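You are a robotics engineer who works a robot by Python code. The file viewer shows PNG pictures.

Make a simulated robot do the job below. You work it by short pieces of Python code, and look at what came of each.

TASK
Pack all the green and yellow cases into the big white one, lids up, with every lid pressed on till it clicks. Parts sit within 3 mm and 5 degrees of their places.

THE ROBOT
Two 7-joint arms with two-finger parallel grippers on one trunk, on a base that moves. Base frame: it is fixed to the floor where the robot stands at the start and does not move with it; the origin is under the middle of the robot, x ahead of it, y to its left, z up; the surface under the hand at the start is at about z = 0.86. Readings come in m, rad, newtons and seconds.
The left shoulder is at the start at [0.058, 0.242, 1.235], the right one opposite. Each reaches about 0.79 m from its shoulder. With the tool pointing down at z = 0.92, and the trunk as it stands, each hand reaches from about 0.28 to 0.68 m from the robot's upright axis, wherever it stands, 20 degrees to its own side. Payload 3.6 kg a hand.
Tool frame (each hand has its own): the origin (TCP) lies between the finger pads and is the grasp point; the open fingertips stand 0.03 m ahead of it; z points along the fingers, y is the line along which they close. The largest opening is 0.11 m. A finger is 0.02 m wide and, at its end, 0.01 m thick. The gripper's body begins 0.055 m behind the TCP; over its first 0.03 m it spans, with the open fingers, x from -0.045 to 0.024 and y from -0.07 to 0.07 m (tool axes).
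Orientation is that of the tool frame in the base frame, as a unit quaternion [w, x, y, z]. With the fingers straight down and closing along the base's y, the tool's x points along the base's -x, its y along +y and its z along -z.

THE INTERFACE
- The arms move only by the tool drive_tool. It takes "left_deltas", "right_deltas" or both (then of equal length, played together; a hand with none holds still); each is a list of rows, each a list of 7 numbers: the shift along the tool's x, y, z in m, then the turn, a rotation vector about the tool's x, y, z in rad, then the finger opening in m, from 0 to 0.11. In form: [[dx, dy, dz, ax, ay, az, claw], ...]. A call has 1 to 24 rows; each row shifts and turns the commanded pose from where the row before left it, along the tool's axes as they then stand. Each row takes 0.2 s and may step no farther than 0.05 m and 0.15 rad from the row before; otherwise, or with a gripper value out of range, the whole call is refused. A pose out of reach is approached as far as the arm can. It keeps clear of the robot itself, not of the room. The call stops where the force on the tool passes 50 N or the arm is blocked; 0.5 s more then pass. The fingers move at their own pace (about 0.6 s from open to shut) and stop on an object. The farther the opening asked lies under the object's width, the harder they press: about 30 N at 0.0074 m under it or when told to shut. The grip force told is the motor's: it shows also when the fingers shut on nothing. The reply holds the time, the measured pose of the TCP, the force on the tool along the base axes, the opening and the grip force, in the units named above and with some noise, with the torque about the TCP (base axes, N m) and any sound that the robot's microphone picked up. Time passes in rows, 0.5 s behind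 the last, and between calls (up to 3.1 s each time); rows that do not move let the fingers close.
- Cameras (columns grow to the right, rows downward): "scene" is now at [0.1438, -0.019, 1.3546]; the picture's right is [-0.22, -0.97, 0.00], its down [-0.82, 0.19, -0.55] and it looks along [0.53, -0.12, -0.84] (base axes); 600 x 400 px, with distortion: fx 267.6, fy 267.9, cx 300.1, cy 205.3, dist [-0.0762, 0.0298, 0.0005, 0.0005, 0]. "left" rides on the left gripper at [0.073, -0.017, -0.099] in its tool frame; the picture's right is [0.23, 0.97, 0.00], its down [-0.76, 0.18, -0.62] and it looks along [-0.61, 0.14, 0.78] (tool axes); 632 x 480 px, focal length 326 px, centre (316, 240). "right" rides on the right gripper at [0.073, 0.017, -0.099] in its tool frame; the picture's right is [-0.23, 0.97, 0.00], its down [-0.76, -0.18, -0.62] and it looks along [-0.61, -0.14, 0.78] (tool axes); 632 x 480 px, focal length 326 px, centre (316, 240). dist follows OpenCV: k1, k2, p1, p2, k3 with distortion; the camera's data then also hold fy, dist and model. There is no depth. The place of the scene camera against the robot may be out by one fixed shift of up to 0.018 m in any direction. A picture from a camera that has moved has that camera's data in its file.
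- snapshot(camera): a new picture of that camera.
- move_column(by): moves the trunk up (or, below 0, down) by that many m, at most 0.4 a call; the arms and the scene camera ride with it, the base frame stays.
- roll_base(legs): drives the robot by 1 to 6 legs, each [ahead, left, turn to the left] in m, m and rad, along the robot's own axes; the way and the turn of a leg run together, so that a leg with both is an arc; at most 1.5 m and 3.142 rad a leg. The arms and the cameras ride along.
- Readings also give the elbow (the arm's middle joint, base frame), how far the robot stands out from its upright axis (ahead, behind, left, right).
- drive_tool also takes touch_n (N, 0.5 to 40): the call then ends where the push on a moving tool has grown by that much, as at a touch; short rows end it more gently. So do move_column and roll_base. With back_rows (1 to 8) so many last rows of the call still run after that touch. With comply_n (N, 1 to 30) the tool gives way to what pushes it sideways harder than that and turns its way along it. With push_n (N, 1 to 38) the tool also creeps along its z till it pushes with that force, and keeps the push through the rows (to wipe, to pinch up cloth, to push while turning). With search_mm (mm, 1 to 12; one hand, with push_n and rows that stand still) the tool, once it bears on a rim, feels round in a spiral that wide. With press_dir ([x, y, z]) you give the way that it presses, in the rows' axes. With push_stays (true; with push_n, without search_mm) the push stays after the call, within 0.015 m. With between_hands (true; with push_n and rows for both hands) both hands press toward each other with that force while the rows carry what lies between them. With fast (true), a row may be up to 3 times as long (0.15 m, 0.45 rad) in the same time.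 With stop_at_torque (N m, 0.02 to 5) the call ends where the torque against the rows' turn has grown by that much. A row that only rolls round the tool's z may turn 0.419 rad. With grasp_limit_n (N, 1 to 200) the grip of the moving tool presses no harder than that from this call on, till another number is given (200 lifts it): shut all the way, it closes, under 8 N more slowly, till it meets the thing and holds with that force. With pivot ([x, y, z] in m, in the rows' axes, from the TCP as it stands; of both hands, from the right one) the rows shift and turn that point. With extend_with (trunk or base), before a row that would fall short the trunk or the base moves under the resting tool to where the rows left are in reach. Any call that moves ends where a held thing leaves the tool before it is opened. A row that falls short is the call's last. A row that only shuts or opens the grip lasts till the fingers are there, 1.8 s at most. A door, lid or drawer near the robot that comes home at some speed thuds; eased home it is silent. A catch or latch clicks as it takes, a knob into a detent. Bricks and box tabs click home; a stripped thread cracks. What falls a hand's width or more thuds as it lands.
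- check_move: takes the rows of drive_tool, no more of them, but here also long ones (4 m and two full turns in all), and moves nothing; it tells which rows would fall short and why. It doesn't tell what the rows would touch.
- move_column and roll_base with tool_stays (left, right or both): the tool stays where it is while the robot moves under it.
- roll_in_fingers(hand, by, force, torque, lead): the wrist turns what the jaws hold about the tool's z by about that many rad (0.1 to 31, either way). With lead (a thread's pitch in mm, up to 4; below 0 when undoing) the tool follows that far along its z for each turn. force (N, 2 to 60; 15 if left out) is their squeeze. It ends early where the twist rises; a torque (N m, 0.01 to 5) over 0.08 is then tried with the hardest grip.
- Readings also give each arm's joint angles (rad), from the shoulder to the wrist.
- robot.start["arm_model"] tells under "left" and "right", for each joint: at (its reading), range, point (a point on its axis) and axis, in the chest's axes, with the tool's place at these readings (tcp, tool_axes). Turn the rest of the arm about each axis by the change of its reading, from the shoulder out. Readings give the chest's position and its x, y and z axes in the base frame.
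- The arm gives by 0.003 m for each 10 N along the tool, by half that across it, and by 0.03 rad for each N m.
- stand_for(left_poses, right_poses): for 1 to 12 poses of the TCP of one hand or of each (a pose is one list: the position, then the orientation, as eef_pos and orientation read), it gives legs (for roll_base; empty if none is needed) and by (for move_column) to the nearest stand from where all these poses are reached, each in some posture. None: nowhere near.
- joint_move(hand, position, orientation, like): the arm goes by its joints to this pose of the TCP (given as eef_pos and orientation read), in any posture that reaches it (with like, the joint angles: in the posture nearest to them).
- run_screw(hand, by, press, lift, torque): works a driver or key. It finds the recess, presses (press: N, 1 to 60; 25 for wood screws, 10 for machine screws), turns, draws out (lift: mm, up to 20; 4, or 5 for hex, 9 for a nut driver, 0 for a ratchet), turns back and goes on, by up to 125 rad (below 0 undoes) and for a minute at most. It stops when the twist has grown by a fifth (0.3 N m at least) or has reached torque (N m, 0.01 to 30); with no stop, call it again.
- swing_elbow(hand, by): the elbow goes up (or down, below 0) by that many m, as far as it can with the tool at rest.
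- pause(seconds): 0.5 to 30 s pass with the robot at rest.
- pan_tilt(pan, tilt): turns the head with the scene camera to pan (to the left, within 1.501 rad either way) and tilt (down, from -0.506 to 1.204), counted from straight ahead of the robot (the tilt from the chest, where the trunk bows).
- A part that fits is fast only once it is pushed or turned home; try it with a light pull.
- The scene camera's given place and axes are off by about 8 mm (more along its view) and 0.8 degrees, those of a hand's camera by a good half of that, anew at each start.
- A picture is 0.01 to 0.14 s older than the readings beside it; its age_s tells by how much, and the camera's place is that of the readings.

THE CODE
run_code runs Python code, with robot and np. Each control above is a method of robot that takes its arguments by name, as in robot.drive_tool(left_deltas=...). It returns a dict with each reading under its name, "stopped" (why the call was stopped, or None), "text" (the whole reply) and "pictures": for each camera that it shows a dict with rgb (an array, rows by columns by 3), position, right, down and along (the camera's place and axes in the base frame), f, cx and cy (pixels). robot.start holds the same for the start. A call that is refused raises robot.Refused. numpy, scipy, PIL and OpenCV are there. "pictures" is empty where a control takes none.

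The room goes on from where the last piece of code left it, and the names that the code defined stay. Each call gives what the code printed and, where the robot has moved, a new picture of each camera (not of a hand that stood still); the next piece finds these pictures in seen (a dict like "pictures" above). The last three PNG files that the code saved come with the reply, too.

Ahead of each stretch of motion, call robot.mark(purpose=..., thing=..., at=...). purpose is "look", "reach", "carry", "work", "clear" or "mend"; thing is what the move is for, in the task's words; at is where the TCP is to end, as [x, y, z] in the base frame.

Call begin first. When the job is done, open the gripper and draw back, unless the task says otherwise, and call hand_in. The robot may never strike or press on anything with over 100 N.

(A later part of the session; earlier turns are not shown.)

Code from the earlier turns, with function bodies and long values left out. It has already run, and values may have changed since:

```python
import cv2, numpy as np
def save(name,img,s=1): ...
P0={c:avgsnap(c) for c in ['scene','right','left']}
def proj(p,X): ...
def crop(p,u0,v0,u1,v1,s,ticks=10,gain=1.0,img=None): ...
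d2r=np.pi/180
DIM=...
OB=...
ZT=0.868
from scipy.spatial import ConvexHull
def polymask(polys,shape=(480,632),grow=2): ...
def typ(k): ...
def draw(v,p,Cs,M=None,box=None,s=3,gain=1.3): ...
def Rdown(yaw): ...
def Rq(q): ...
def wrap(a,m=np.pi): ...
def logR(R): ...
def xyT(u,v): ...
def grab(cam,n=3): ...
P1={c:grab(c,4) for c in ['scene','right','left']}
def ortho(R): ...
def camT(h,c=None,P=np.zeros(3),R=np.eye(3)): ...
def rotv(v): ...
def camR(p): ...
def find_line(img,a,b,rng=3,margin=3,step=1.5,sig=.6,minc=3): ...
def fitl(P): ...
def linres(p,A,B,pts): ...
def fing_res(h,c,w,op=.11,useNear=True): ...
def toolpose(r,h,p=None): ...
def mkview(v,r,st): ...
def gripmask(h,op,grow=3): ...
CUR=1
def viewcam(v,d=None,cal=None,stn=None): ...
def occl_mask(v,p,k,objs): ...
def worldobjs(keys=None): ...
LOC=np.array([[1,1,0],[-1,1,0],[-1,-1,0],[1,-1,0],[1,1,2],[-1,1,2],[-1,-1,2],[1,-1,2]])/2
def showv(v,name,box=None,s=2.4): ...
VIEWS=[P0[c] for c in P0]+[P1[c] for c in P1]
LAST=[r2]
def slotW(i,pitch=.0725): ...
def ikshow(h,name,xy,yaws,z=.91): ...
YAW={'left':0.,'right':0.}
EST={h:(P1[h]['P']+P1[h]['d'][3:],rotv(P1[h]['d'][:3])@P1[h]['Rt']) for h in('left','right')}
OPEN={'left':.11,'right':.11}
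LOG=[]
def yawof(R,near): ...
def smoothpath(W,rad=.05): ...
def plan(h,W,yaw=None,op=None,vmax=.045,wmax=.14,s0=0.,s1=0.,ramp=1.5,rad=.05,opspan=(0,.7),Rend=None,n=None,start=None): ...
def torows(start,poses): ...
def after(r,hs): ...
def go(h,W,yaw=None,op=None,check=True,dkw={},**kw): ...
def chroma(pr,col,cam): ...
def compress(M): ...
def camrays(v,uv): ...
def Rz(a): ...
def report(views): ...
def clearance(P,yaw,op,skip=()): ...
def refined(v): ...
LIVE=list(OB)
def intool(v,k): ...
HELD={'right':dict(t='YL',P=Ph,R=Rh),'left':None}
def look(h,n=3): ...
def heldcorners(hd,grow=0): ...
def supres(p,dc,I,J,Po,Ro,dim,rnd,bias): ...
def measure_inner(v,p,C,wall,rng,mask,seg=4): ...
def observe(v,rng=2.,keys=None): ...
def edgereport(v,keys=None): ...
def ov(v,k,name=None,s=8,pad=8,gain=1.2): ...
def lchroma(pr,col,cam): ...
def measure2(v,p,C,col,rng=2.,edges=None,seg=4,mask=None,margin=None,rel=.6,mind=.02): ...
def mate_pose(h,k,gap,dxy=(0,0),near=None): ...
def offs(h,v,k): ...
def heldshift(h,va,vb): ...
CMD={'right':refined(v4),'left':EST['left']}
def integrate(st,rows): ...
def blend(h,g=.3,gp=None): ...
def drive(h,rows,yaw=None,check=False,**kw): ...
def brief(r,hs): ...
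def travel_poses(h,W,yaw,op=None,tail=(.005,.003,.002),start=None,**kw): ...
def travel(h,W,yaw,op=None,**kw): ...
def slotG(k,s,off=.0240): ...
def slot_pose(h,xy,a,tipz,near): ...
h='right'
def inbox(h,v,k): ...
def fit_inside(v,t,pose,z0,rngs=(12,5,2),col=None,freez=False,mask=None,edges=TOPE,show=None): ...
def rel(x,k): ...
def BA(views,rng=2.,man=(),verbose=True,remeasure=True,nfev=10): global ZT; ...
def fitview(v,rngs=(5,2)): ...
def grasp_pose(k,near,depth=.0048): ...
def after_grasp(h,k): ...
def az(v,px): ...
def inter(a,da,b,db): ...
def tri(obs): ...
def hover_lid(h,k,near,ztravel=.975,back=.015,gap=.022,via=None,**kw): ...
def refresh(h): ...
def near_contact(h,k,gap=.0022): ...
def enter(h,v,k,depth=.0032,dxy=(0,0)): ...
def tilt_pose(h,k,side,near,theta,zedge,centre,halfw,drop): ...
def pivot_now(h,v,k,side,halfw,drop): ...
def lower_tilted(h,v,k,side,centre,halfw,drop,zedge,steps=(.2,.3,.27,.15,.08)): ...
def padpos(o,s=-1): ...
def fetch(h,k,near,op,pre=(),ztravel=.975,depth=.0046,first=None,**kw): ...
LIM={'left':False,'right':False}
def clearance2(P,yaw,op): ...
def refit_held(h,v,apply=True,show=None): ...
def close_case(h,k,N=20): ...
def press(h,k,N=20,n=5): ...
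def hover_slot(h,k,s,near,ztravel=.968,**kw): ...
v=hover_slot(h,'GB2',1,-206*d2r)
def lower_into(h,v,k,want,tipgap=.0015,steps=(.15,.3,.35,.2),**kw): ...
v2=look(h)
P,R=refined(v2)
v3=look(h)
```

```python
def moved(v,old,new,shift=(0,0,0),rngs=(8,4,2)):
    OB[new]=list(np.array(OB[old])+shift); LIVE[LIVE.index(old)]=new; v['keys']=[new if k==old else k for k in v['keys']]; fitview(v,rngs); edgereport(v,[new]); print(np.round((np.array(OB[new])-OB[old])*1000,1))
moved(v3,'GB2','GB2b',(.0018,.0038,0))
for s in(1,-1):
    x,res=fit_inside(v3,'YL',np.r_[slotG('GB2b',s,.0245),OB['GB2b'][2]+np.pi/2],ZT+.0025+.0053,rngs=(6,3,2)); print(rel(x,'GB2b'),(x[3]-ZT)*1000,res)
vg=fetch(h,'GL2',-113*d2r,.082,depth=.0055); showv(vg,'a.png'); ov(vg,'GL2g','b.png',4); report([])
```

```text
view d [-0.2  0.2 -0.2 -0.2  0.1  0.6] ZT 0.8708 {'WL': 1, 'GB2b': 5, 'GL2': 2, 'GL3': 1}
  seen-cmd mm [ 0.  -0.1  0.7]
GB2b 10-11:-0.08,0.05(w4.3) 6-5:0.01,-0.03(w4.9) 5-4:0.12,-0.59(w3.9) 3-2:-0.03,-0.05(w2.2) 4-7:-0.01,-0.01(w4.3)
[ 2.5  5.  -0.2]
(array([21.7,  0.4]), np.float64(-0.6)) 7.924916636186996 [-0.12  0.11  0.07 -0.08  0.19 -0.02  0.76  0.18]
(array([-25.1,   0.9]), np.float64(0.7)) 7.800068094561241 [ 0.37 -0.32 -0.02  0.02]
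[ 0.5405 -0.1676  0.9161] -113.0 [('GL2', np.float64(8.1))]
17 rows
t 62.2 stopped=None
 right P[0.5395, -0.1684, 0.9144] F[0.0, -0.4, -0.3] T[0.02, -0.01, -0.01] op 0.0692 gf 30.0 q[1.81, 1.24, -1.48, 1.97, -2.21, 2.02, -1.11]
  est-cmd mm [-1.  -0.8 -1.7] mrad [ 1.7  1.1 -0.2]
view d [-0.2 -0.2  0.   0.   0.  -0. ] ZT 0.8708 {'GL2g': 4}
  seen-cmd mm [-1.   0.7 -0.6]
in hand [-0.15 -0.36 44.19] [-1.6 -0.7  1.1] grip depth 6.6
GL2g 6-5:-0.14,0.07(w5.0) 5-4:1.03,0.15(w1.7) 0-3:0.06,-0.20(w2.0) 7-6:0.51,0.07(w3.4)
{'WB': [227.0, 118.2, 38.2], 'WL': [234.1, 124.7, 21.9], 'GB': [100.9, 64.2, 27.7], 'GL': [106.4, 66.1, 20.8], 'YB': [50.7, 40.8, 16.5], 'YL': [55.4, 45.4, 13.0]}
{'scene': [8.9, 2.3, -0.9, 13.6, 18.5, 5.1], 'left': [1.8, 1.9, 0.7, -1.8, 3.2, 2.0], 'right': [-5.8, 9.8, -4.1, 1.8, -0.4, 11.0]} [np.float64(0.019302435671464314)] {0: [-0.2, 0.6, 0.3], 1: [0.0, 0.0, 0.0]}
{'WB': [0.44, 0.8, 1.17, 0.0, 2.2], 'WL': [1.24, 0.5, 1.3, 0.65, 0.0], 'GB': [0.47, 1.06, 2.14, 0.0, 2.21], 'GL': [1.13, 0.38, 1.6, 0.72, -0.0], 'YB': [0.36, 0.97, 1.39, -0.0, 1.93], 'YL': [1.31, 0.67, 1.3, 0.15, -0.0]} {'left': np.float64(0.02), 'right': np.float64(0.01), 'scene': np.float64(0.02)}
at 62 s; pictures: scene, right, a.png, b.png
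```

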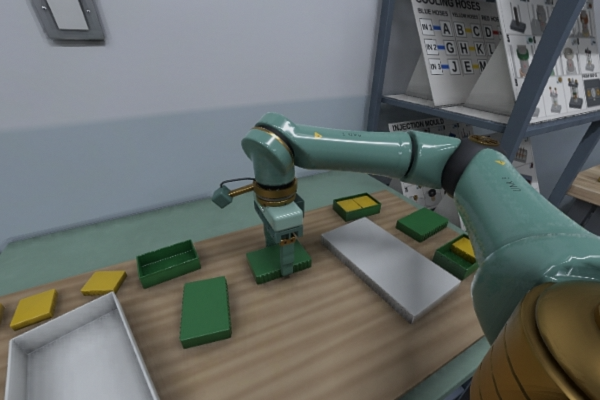

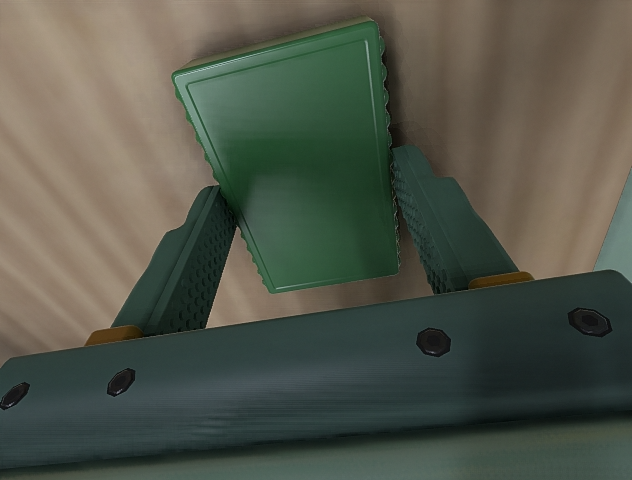

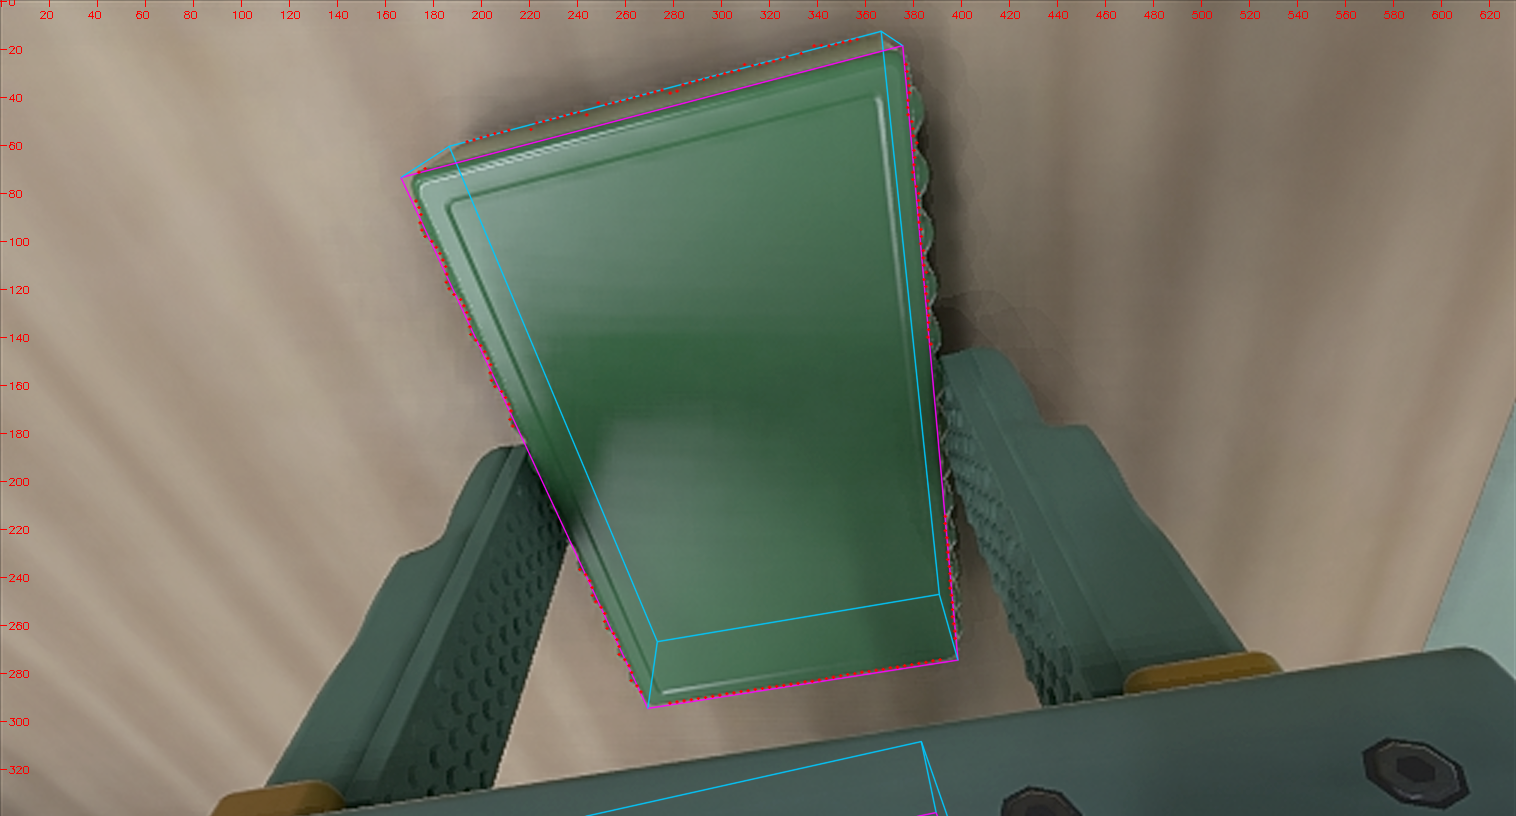

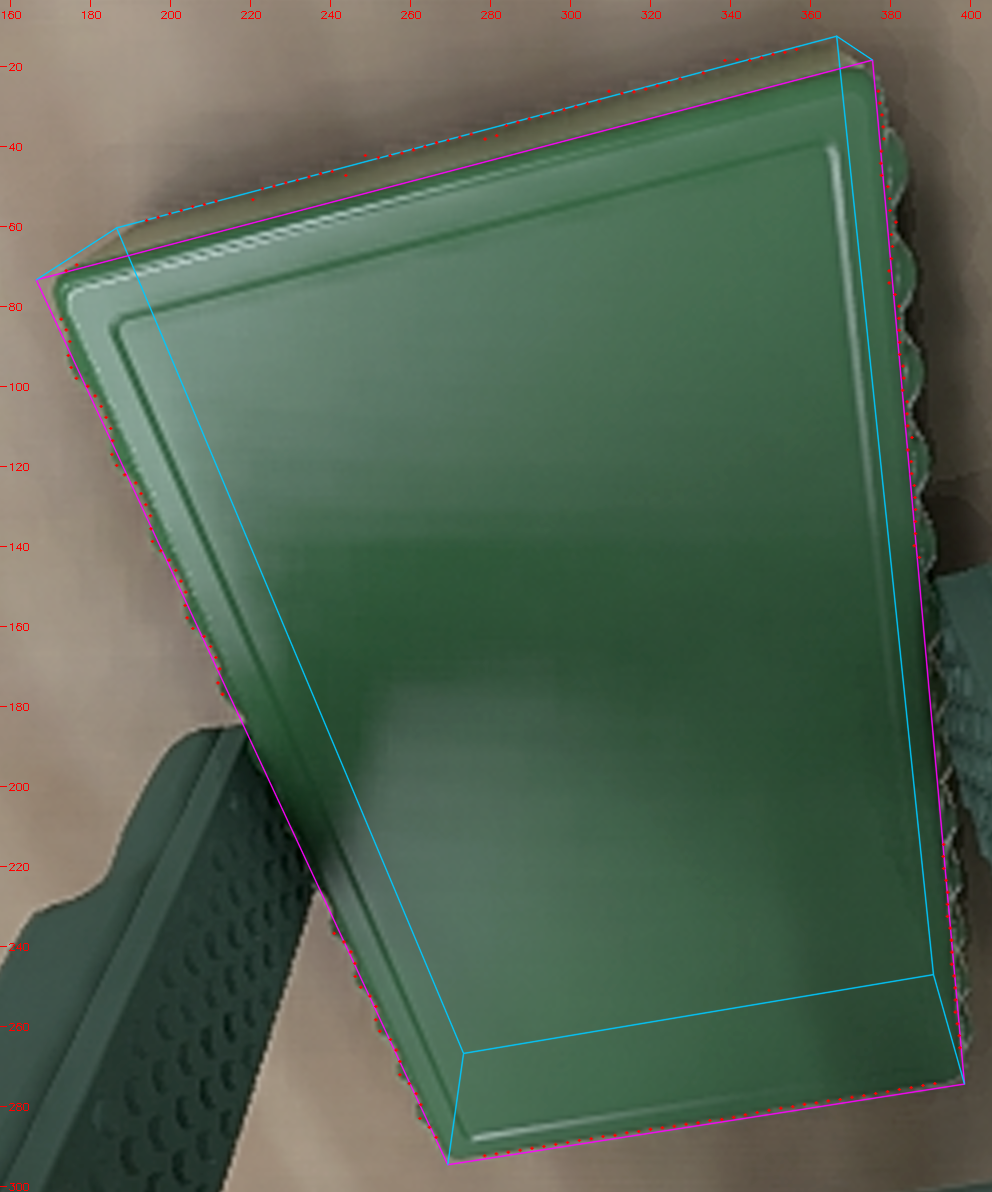

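```python
hd=HELD[h]; ims=[]
for (bx,by,gap) in [(0,.022,.018),(-.008,.025,.018),(.004,-.028,.018),(0,0,.002)]:
    p=camT(h); o=vg['rgb'].copy(); C=(LOC*np.array(DIM['GB']))@hd['R'].T+hd['P']+[bx,by,gap+DIM['GB'][2]]
    o=draw(vg,p,[C],None,(100,0,500,330),1.8); ims.append(o)
save('a.png',np.vstack([np.hstack(ims[:2]),np.hstack(ims[2:])]))
```

```text
at 62 s; pictures: a.png
```

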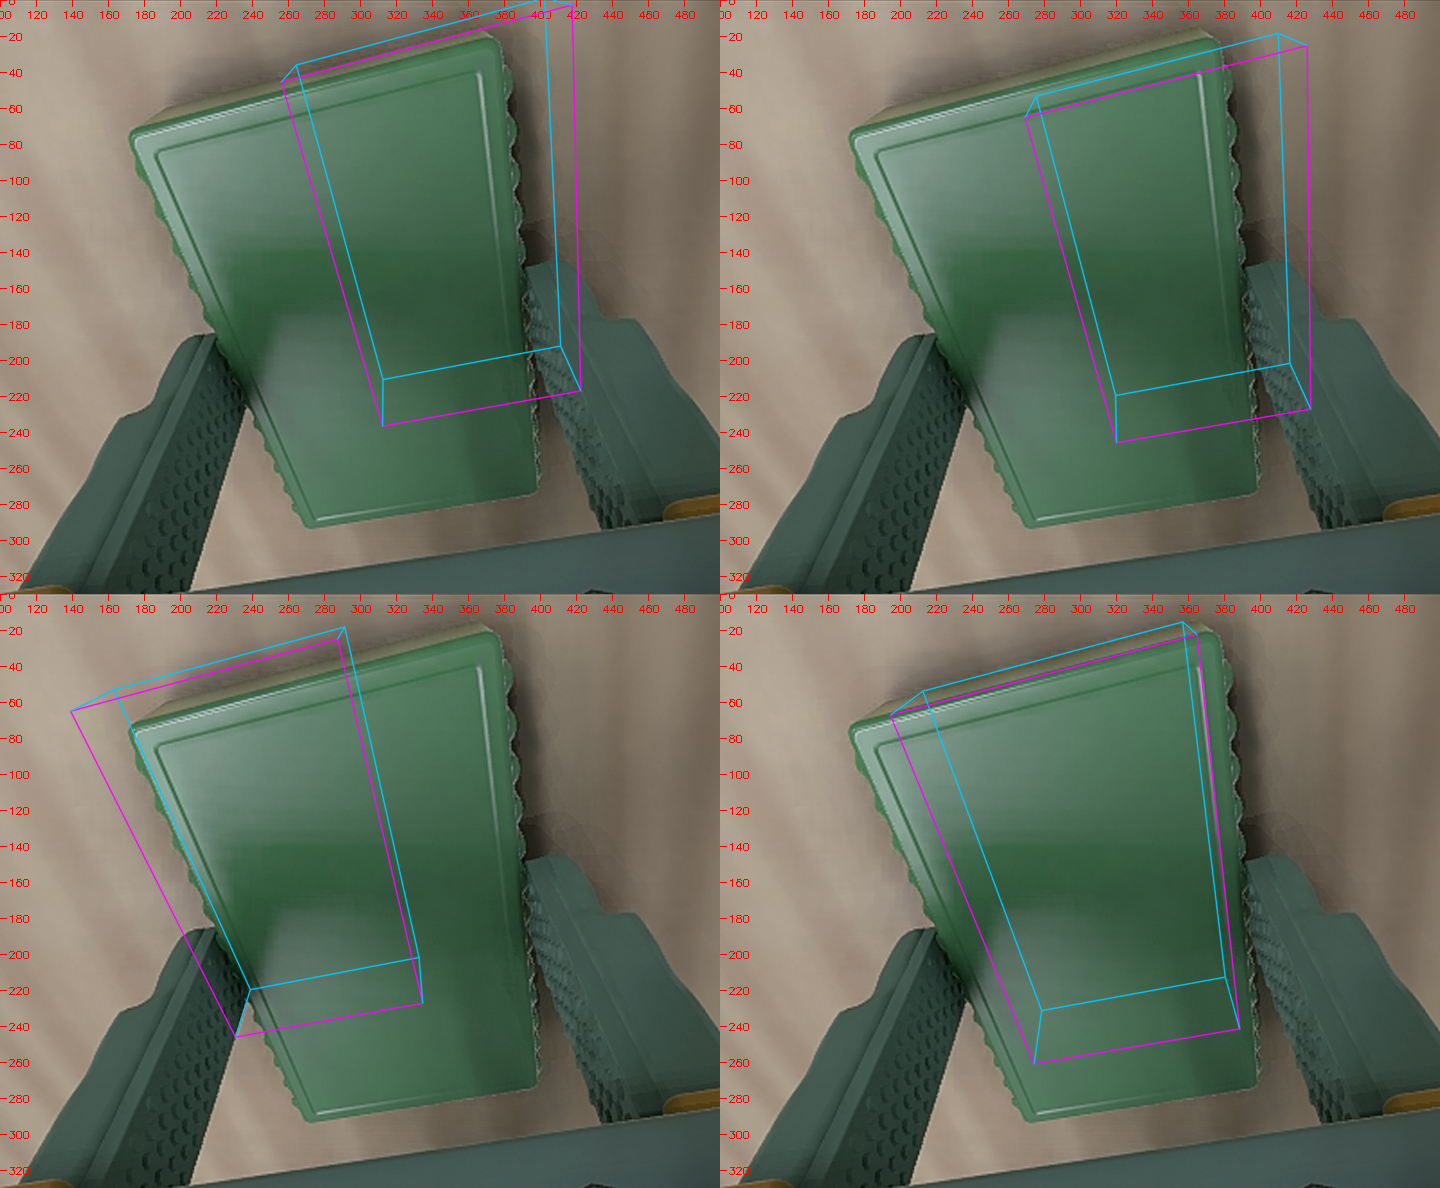

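```python
def heldcorners(hd,grow=0): return (LOC*(np.array(DIM[hd['t']])+[0,grow,0]))@hd['R'].T+hd['P']
def look(h,n=3):
    v=mkview(grab(h,n),LAST[0],CUR); v['keys']=list(LIVE); v['held']=HELD.get(h) and dict(HELD[h]); v['mask0']=v['mask']
    if v['held']:
        uv=proj(camT(h),heldcorners(v['held'],.004 if v['held']['t']=='GL' else 0)); v['mask']=v['mask']|polymask([uv[ConvexHull(uv).vertices]],grow=1)
    return v
def refresh(h):
    hd=HELD[h]
    if 'key' in hd and not hd.get('fixed'):
        Ph,Rh=intool(hd['view'],hd['key'])
        if Rh[0,0]>0: Rh=Rh@np.diag([-1.,-1,1])
        hd['P']=Ph*[1,.85,1]; hd['R']=Rh
def hover_lid(h,k,near,ztravel=.975,back=.015,side=0.,gap=.022,via=None,**kw):
    Pc,Rt=mate_pose(h,k,gap,near=near); yaw=yawof(Rt,near); Ph=Pc-Rt[:,0]*back-Rt[:,1]*side; blend(h,.3,.6); P=CMD[h][0]
    robot.mark(purpose='carry',thing={'Y':'yellow lid','G':'green lid'}[k[0]],at=(Pc-[0,0,gap]).tolist())
    W=[[P[0],P[1],ztravel]]+(via or [])+[[Ph[0],Ph[1],ztravel],Ph]
    kw.setdefault('tail',(.003,.002)); kw.setdefault('rad',.035); kw.setdefault('s0',.02); kw.setdefault('s1',.005)
    r=travel(h,W,yaw,**kw)
    v=look(h); fitview(v,(5,3,2)); refresh(h); refit_held(h,v,False); edgereport(v,[k]); offs(h,v,k); return v
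v=hover_lid(h,'GB2b',-116*d2r,ztravel=.975,back=-.002,side=.021,gap=.017); showv(v,'a.png'); save('b.png',crop(v,300,0,480,170,6,gain=1.4))
```

```text
10 rows
t 64.7 stopped=None
 right P[0.5137, -0.419, 0.9602] F[0.1, -0.3, 0.4] T[0.05, 0.01, 0.01] op 0.0692 gf 29.9 q[1.99, 1.48, -1.52, 1.37, -2.39, 2.23, -2.03]
  est-cmd mm [0.6 0.1 0.6] mrad [-2.8  0.6  3.7]
view d [ 0.4  1.  -0.4  0.3  0.6  0.4] ZT 0.8708 {'WL': 2, 'GB2b': 3, 'GB3b': 5, 'GL3': 1}
  seen-cmd mm [0.5 0.9 1.6]
held change [-0.16  0.12 -0.61  0.22] 6-2:-0.26,-0.35 2-1:0.33,0.09 5-4:0.31,0.07 7-6:1.69,1.06 4-7:0.13,-0.04
GB2b 11-8:0.01,0.02(w4.0) 0-3:1.73,-0.89(w0.6) 7-6:-0.05,0.20(w2.0)
offset mm [-3.34 20.98 18.76] mrad [0.6 2.5 3.3]
at 65 s; pictures: scene, right, a.png, b.png
```

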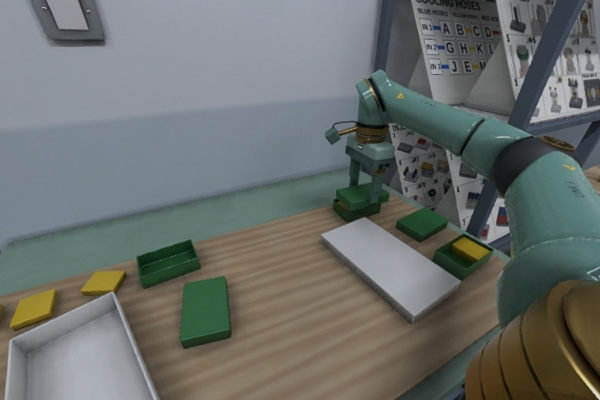

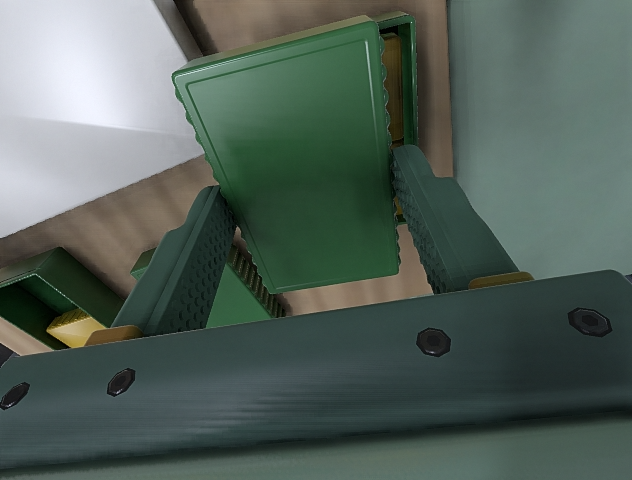

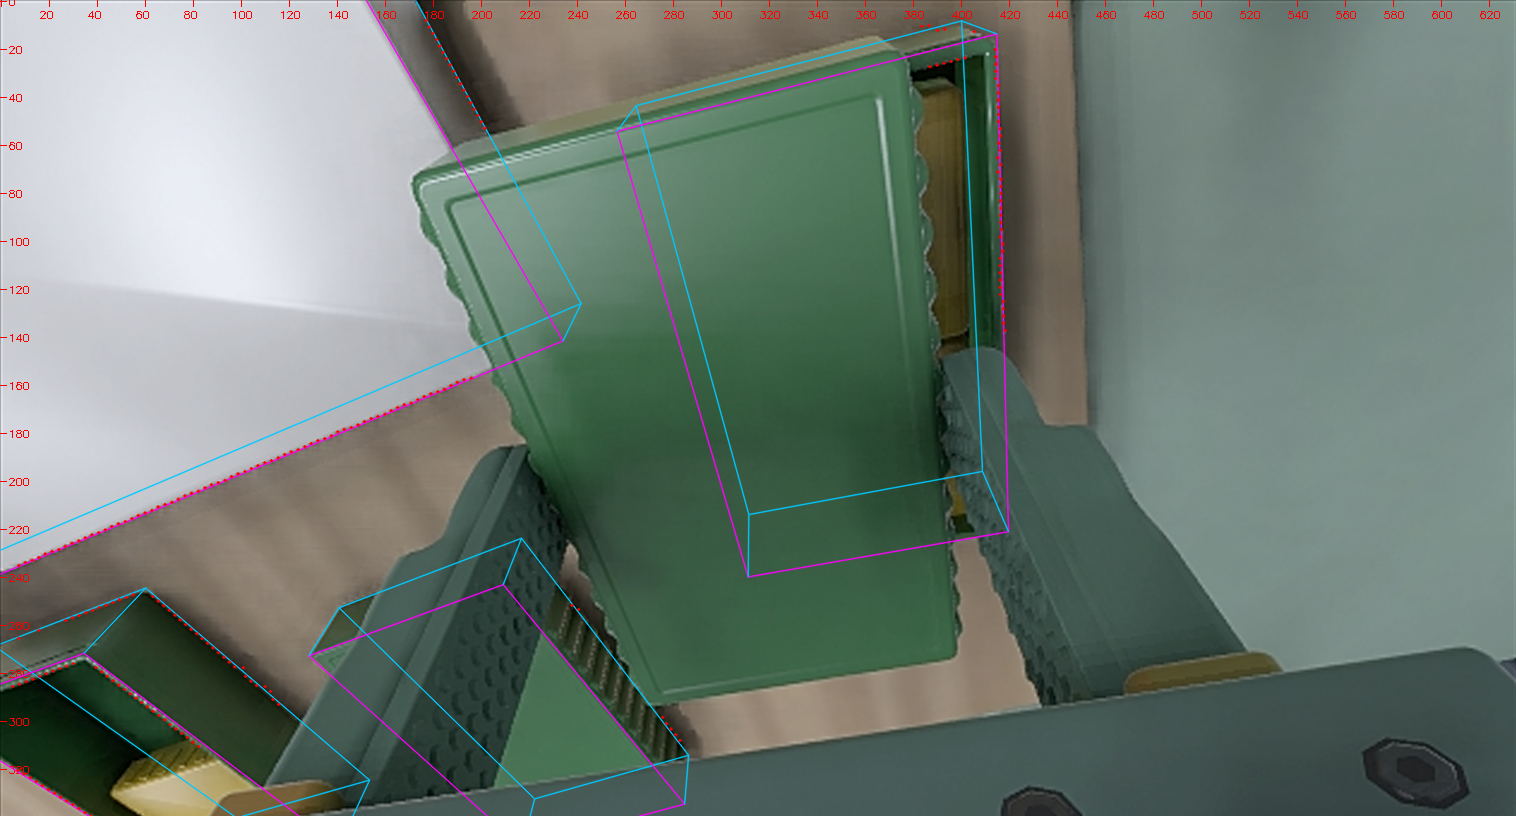

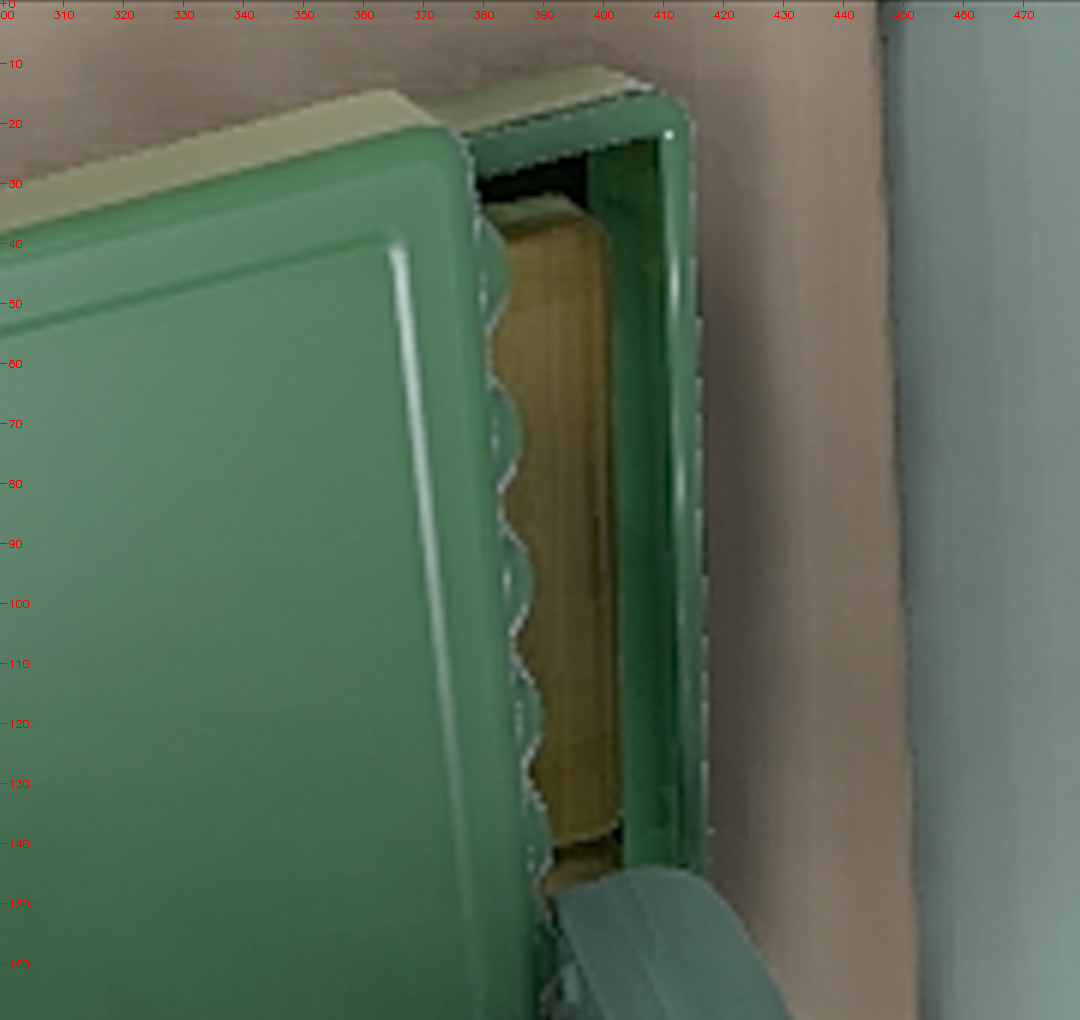

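```python
v2=near_contact(h,'GB2b'); showv(v2,'a.png'); save('b.png',crop(v2,160,0,400,100,6,gain=1.4))
```

```text
t 65.8 stopped=None
 right P[0.531, -0.4316, 0.9441] F[-0.4, 0.2, -0.4] T[-0.01, 0.01, -0.02] op 0.0692 gf 29.7 q[1.94, 1.41, -1.52, 1.25, -2.35, 2.14, -2.03]
  est-cmd mm [ 0.2 -0.4  0.8] mrad [-0.   1.5 -4.1]
view d [ 0.2  0.1 -0.6  0.   1.1  0. ] ZT 0.8708 {'WL': 2, 'GB3b': 2, 'GL3': 4}
  seen-cmd mm [0.5 1.2 1.2]
offset mm [-0.16  0.09  2.03] mrad [-2.3  0.9 -6.3]
at 66 s; pictures: scene, right, a.png, b.png
```

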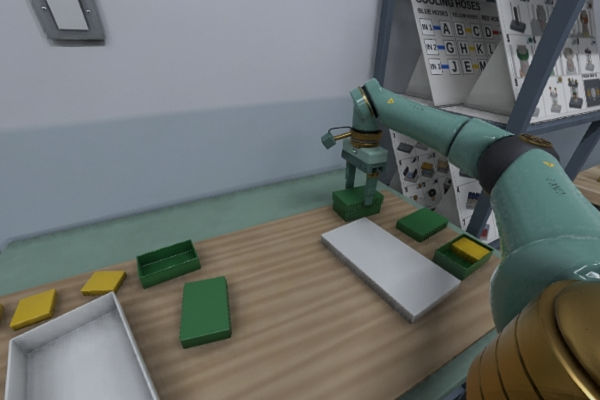

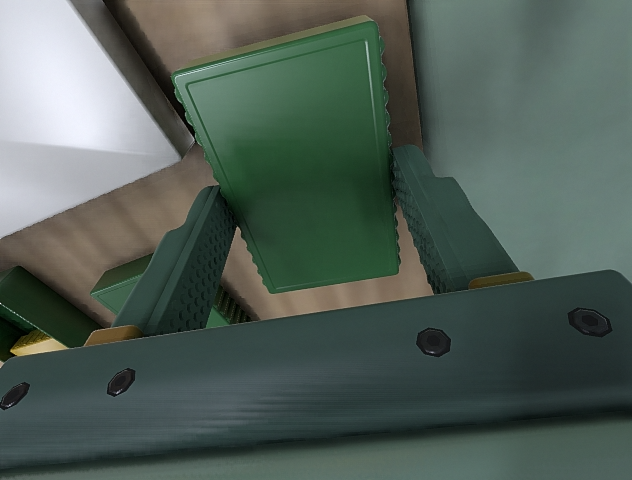

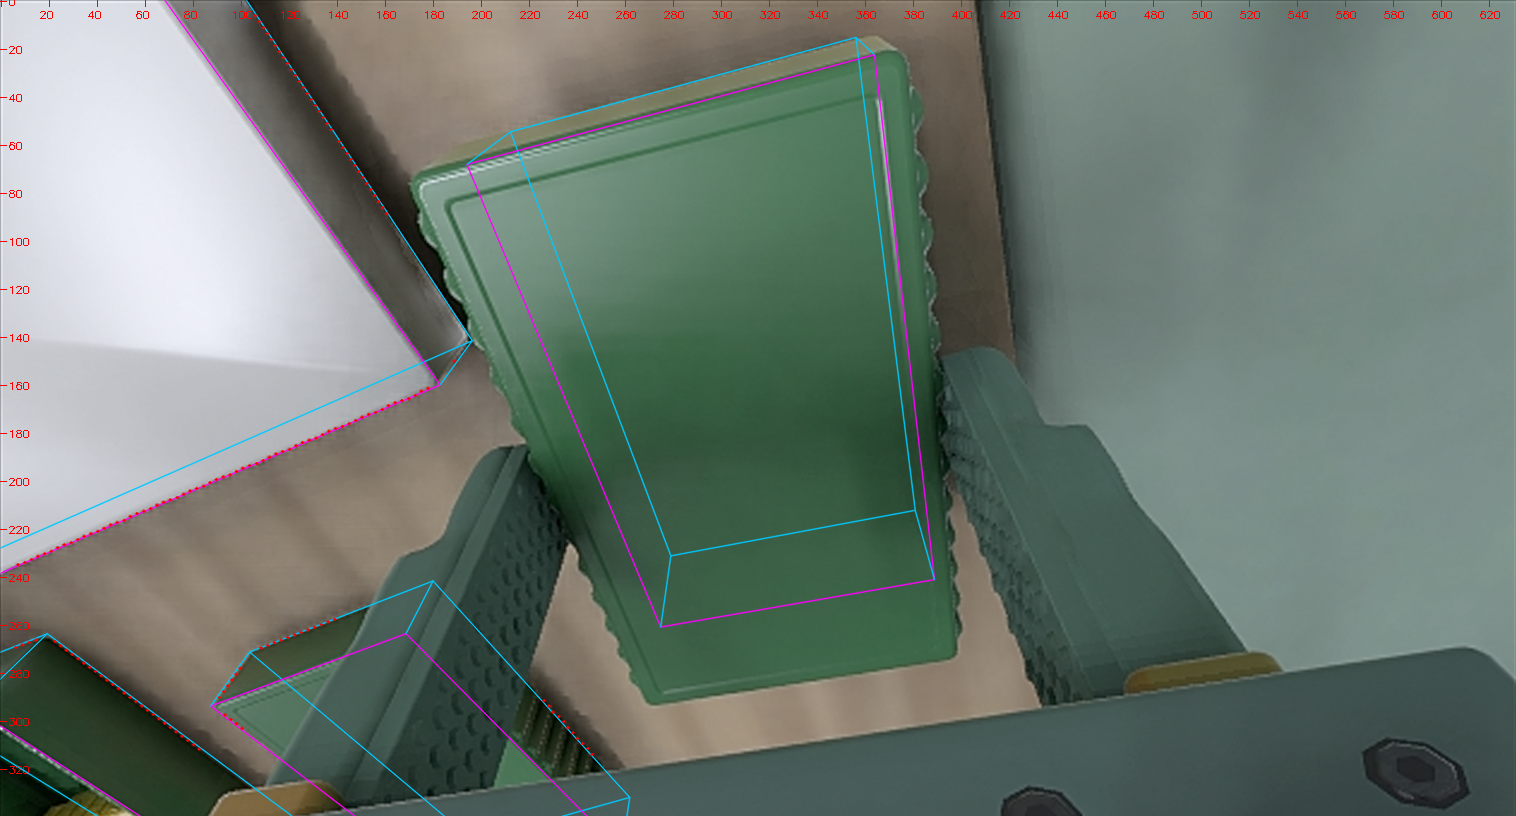

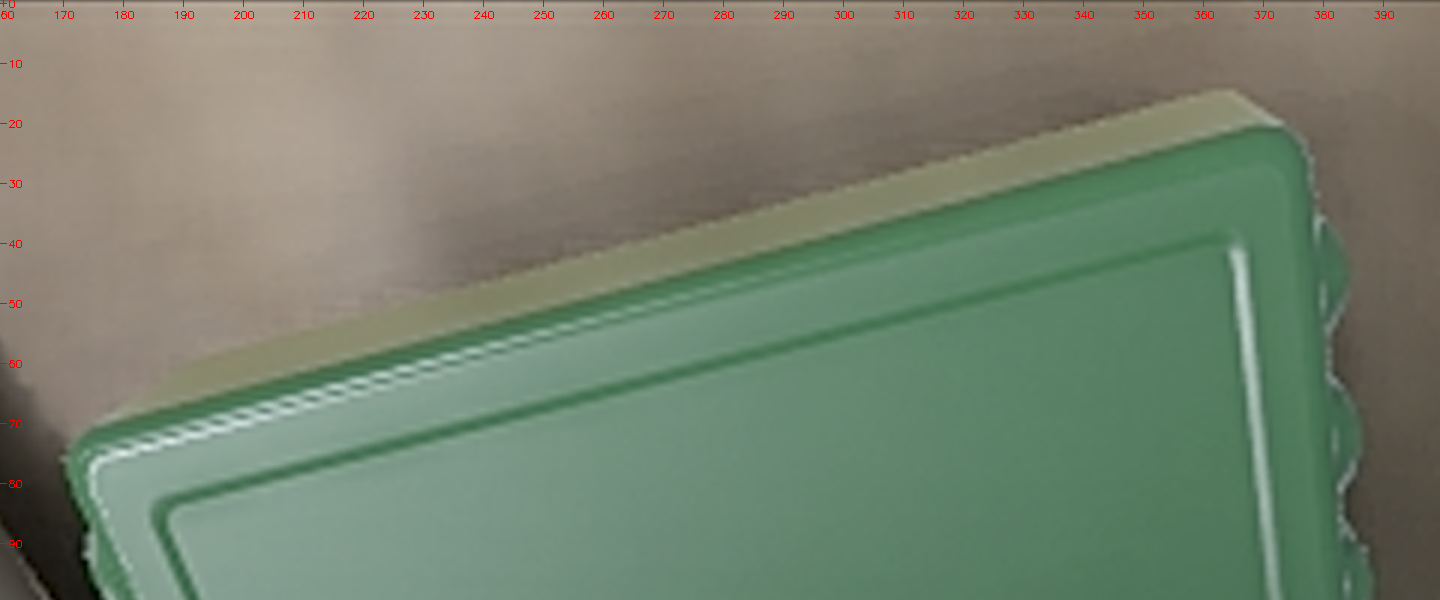

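```python
def press(h,k,N=20,n=5):
    r=drive(h,[[0,0,0,0,0,0,OPEN[h]]]*n,push_n=N)
    v=look(h); fitview(v,(5,2)); d,a=offs(h,v,k); refit_held(h,v,False)
    F=np.array(r[h+'_contact_force']); CMD[h]=(EST[h][0]-F*[.00015,.00015,.00036],CMD[h][1]); return v,r
v3,r=enter(h,v2,'GB2b')
if abs(r[h+'_contact_force'][2])<3: v4,r=press(h,'GB2b',22,7)
```

```text
offset mm [-0.16  0.09  2.03] mrad [-2.3  0.9 -6.3]
t 67.0 stopped=None
 right P[0.5309, -0.4309, 0.938] F[-0.3, -0.3, 0.1] T[0.02, 0.0, 0.0] op 0.0692 gf 29.8 q[1.92, 1.42, -1.52, 1.25, -2.32, 2.11, -2.03]
  est-cmd mm [ 0.   0.6 -0.3] mrad [ 6.  -4.7  0.8]
view d [-0.1  0.5  0.   0.  -0.1  0.5] ZT 0.8707 {'WL': 2, 'GB3b': 2, 'GL3': 3}
  seen-cmd mm [0.5 0.3 0.6]
offset mm [ 0.3  -0.38 -3.87] mrad [ 1.1 -7.1  2.7]
t 68.6 stopped=None
 right P[0.5307, -0.4318, 0.9238] F[0.1, -4.3, 22.4] T[0.03, 0.17, 0.04] op 0.0692 gf 29.5 q[1.87, 1.42, -1.52, 1.26, -2.28, 2.04, -1.98]
  >> right_mean force: [0.16, -0.89, 10.28]
  >> heard: snap
  est-cmd mm [ -0.2  -0.5 -14.4] mrad [-3.  -3.1 -2.2]
view d [ 0.1  0.1 -0.6  0.   1.2  0.1] ZT 0.8707 {'WL': 2, 'GB3b': 1, 'GL3': 2}
  seen-cmd mm [0.2 1.7 0.5]
offset mm [ -0.16   0.34 -18.39] mrad [ 4.5 -1.9  1.1]
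held change [-0.13  0.04  1.56 -0.54] 4-7:0.06,0.07 5-4:0.31,0.17 7-6:1.13,1.29 2-1:0.09,0.05
at 69 s; pictures: scene, right
```

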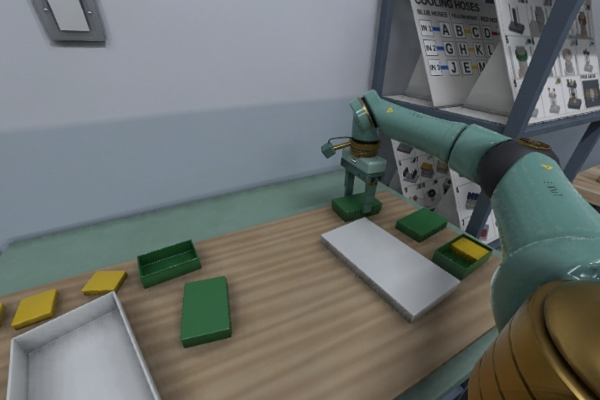

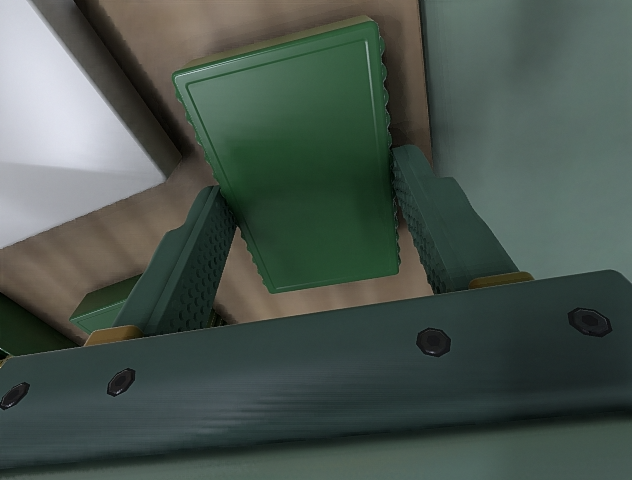

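```python
LIVE.remove('GB2b'); HELD[h]['fixed']=True
def drive2(rowsL,rowsR,yaws={},check=True,**kw):
    n=max(len(rowsL),len(rowsR)); pad=lambda rows:[[float(x) for x in w] for w in rows]+[[0,0,0,0,0,0,float(rows[-1][6])]]*(n-len(rows))
    rows={'left':pad(rowsL),'right':pad(rowsR)}
    if check:
        c=robot.check_move(left_deltas=rows['left'],right_deltas=rows['right'])
        if 'every row' not in c['text']: print('CHECK',c['text']); raise RuntimeError('not in reach')
    r=robot.drive_tool(left_deltas=rows['left'],right_deltas=rows['right'],**kw)
    for g in rows:
        OPEN[g]=rows[g][-1][6]
        if g in yaws and not r['stopped']: YAW[g]=yaws[g]
    after(r,list(rows)); brief(r,list(rows))
    for g in rows:
        CMD[g]=integrate(CMD[g],rows[g]); print(g,'est-cmd mm',np.round((EST[g][0]-CMD[g][0])*1000,1),'mrad',np.round(logR(EST[g][1]@CMD[g][1].T)*1000,1))
        blend(g,1. if r['stopped'] else .3,1. if (r['stopped'] or 'push_n' in kw) else None)
    return r
GH,GD=.032,.0093
Pt,Rt,yaw=tilt_pose(h,'WB',1,-96*d2r,13*d2r,DIM['WB'][2]+.006,.0725,GH,GD); P=CMD[h][0]; print(Pt,P)
posR,yaw=travel_poses(h,[[P[0],P[1],.995],[Pt[0],Pt[1],.995],Pt],yaw,Rend=Rt,s0=.05,s1=.02,rad=.05,tail=(.004,.002))
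CMD['left']=(np.mean([x['left_eef_pos'] for x in LOG[-15:]],0),Rdown(0)@rotv(np.mean([logR(Rdown(0).T@Rq(x['left_orientation'])) for x in LOG[-15:]],0))); print(CMD['left'][0])
posL,yl=plan('left',[[.40,.63,1.04]],120*d2r,.058,start=CMD['left'],n=len(posR),opspan=(0,.8))
print(len(posR),len(posL))
robot.mark(purpose='carry',thing='green case',at=(Pt-[0,0,.04]).tolist())
r=drive2(torows(CMD['left'],posL),torows(CMD[h],posR),{'left':yl,h:yaw})
v=look(h); fitview(v,(6,3,2)); edgereport(v,['WB']); pivot_now(h,v,'WB',1,GH,GD); showv(v,'a.png')
```

```text
[0.6102369  0.13979048 0.97439803] [ 0.53088369 -0.42942503  0.91620195]
[0.38286    0.34078667 1.06158   ]
18 18
t 73.2 stopped=None
 left P[0.3995, 0.631, 1.0403] F[0.1, 0.1, -0.2] T[-0.01, -0.03, 0.0] op 0.0578 gf 0.0 q[2.21, 1.66, -1.38, 2.17, -2.54, 2.86, -1.76]
 right P[0.6111, 0.1386, 0.9735] F[-0.8, 0.0, -0.1] T[-0.03, 0.04, 0.0] op 0.0692 gf 30.2 q[1.88, 0.34, -1.4, 1.69, -2.46, 2.14, -0.89]
left est-cmd mm [-0.5  1.   0.3] mrad [-3.5  2.  -4.5]
right est-cmd mm [ 0.9 -1.2 -0.9] mrad [-0.7  2.6  2.9]
view d [ 0.2  0.4 -0.4 -0.6 -0.5  0.2] ZT 0.8707 {'WB': 4, 'GB1': 2, 'GL1': 1, 'YL4': 3, 'YL5': 2}
  seen-cmd mm [ 0.2 -0.9 -0.1]
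WB 6-5:0.00,-0.02(w4.3) 8-9:1.02,-0.61(w1.8) 7-6:-0.14,0.02(w4.8) 1-0:-0.07,0.06(w5.6)
edge: across -1.60, centre would be 72.66, height 43.93; yaw 0.5 pitch 1.7 mrad
at 73 s; pictures: scene, right, left, a.png
```

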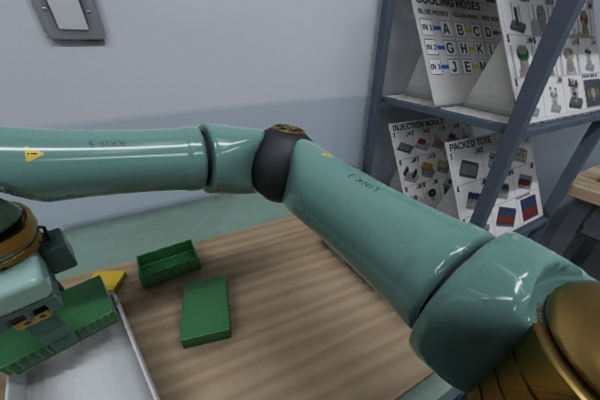

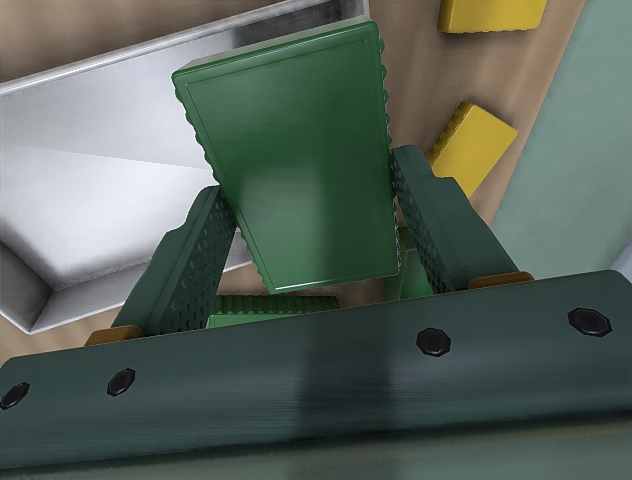

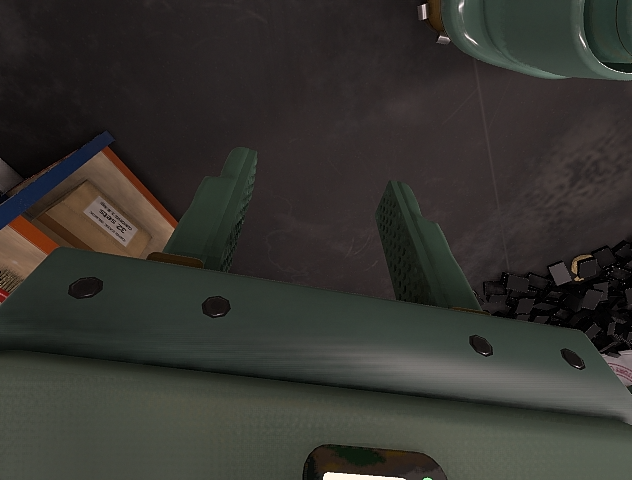

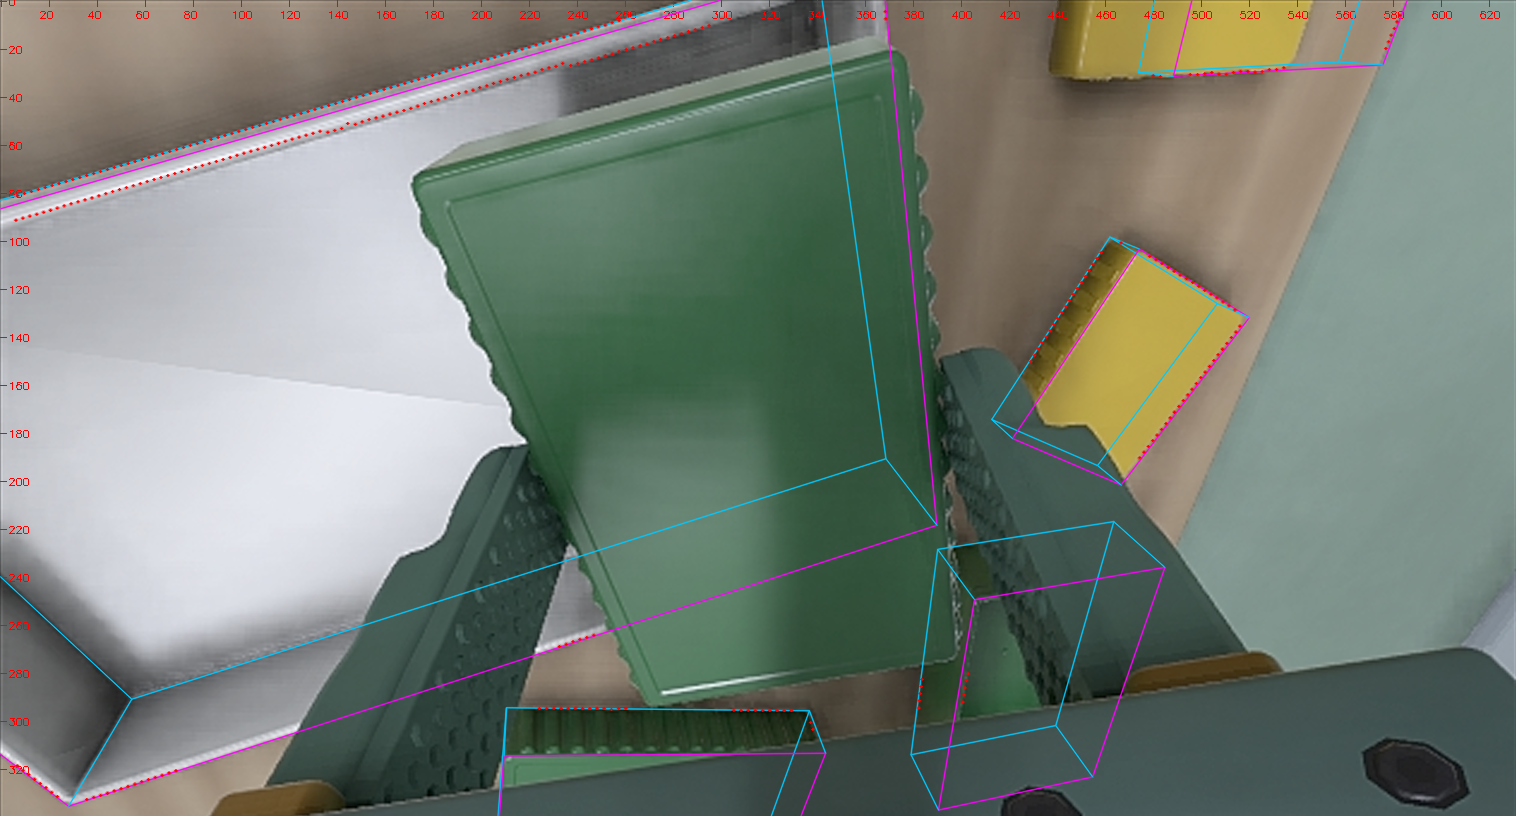

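```python
print(OB['YL5'],OB['YL6'],OB['YL4'])
OB['YL5']=[.75,.170,-17.1*d2r]
for u in VIEWS: u['obs'].pop('YL5',None)
for u in (P0['scene'],P1['scene'],P0['right'],P1['right'],v):
    keep=dict(u['obs']); observe(u,4 if u is v else 2,keys=['YL5']); keep.update(u['obs']); u['obs']=keep
fitview(v,(4,2)); print(OB['YL5']); edgereport(v); pivot_now(h,v,'WB',1,GH,GD); showv(v,'a.png')
vs=grab('scene',3); save('b.png',crop(vs,0,200,200,400,5,gain=1.5))
```

```text
[0.7723502079189231, 0.16370525649020717, -0.29293463609265163] [0.7815529366403655, 0.23736289137271874, 1.3604369193125863] [0.7274641913135863, 0.07833809626376198, 0.7919751324173491]
view d [ 0.3  0.1 -0.5 -0.7 -0.5  0.3] ZT 0.8707 {'WB': 4, 'GB1': 2, 'GL1': 1, 'YL4': 3, 'YL5': 3}
  seen-cmd mm [ 0.2 -0.9 -0.1]
[0.7492439638453887, 0.17074881857663354, -0.29291013792406745]
WB 6-5:0.00,-0.02(w4.3) 8-9:1.04,-0.60(w1.8) 7-6:-0.12,0.02(w4.8) 1-0:-0.07,0.07(w5.6)
GB1 1-0:-0.17,-0.05(w1.7) 8-9:0.12,0.10(w2.0)
GL1 1-0:-0.13,-0.15(w4.5)
YL4 1-0:-0.01,-0.02(w3.9) 7-6:-0.03,0.03(w5.1) 4-7:0.04,-0.03(w4.4)
YL5 7-6:-0.01,-0.00(w3.2) 2-1:-0.05,-0.05(w3.7) 4-7:-0.06,-0.04(w3.9)
edge: across -1.60, centre would be 72.65, height 43.98; yaw 0.4 pitch 1.5 mrad
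at 73 s; pictures: a.png, b.png
```

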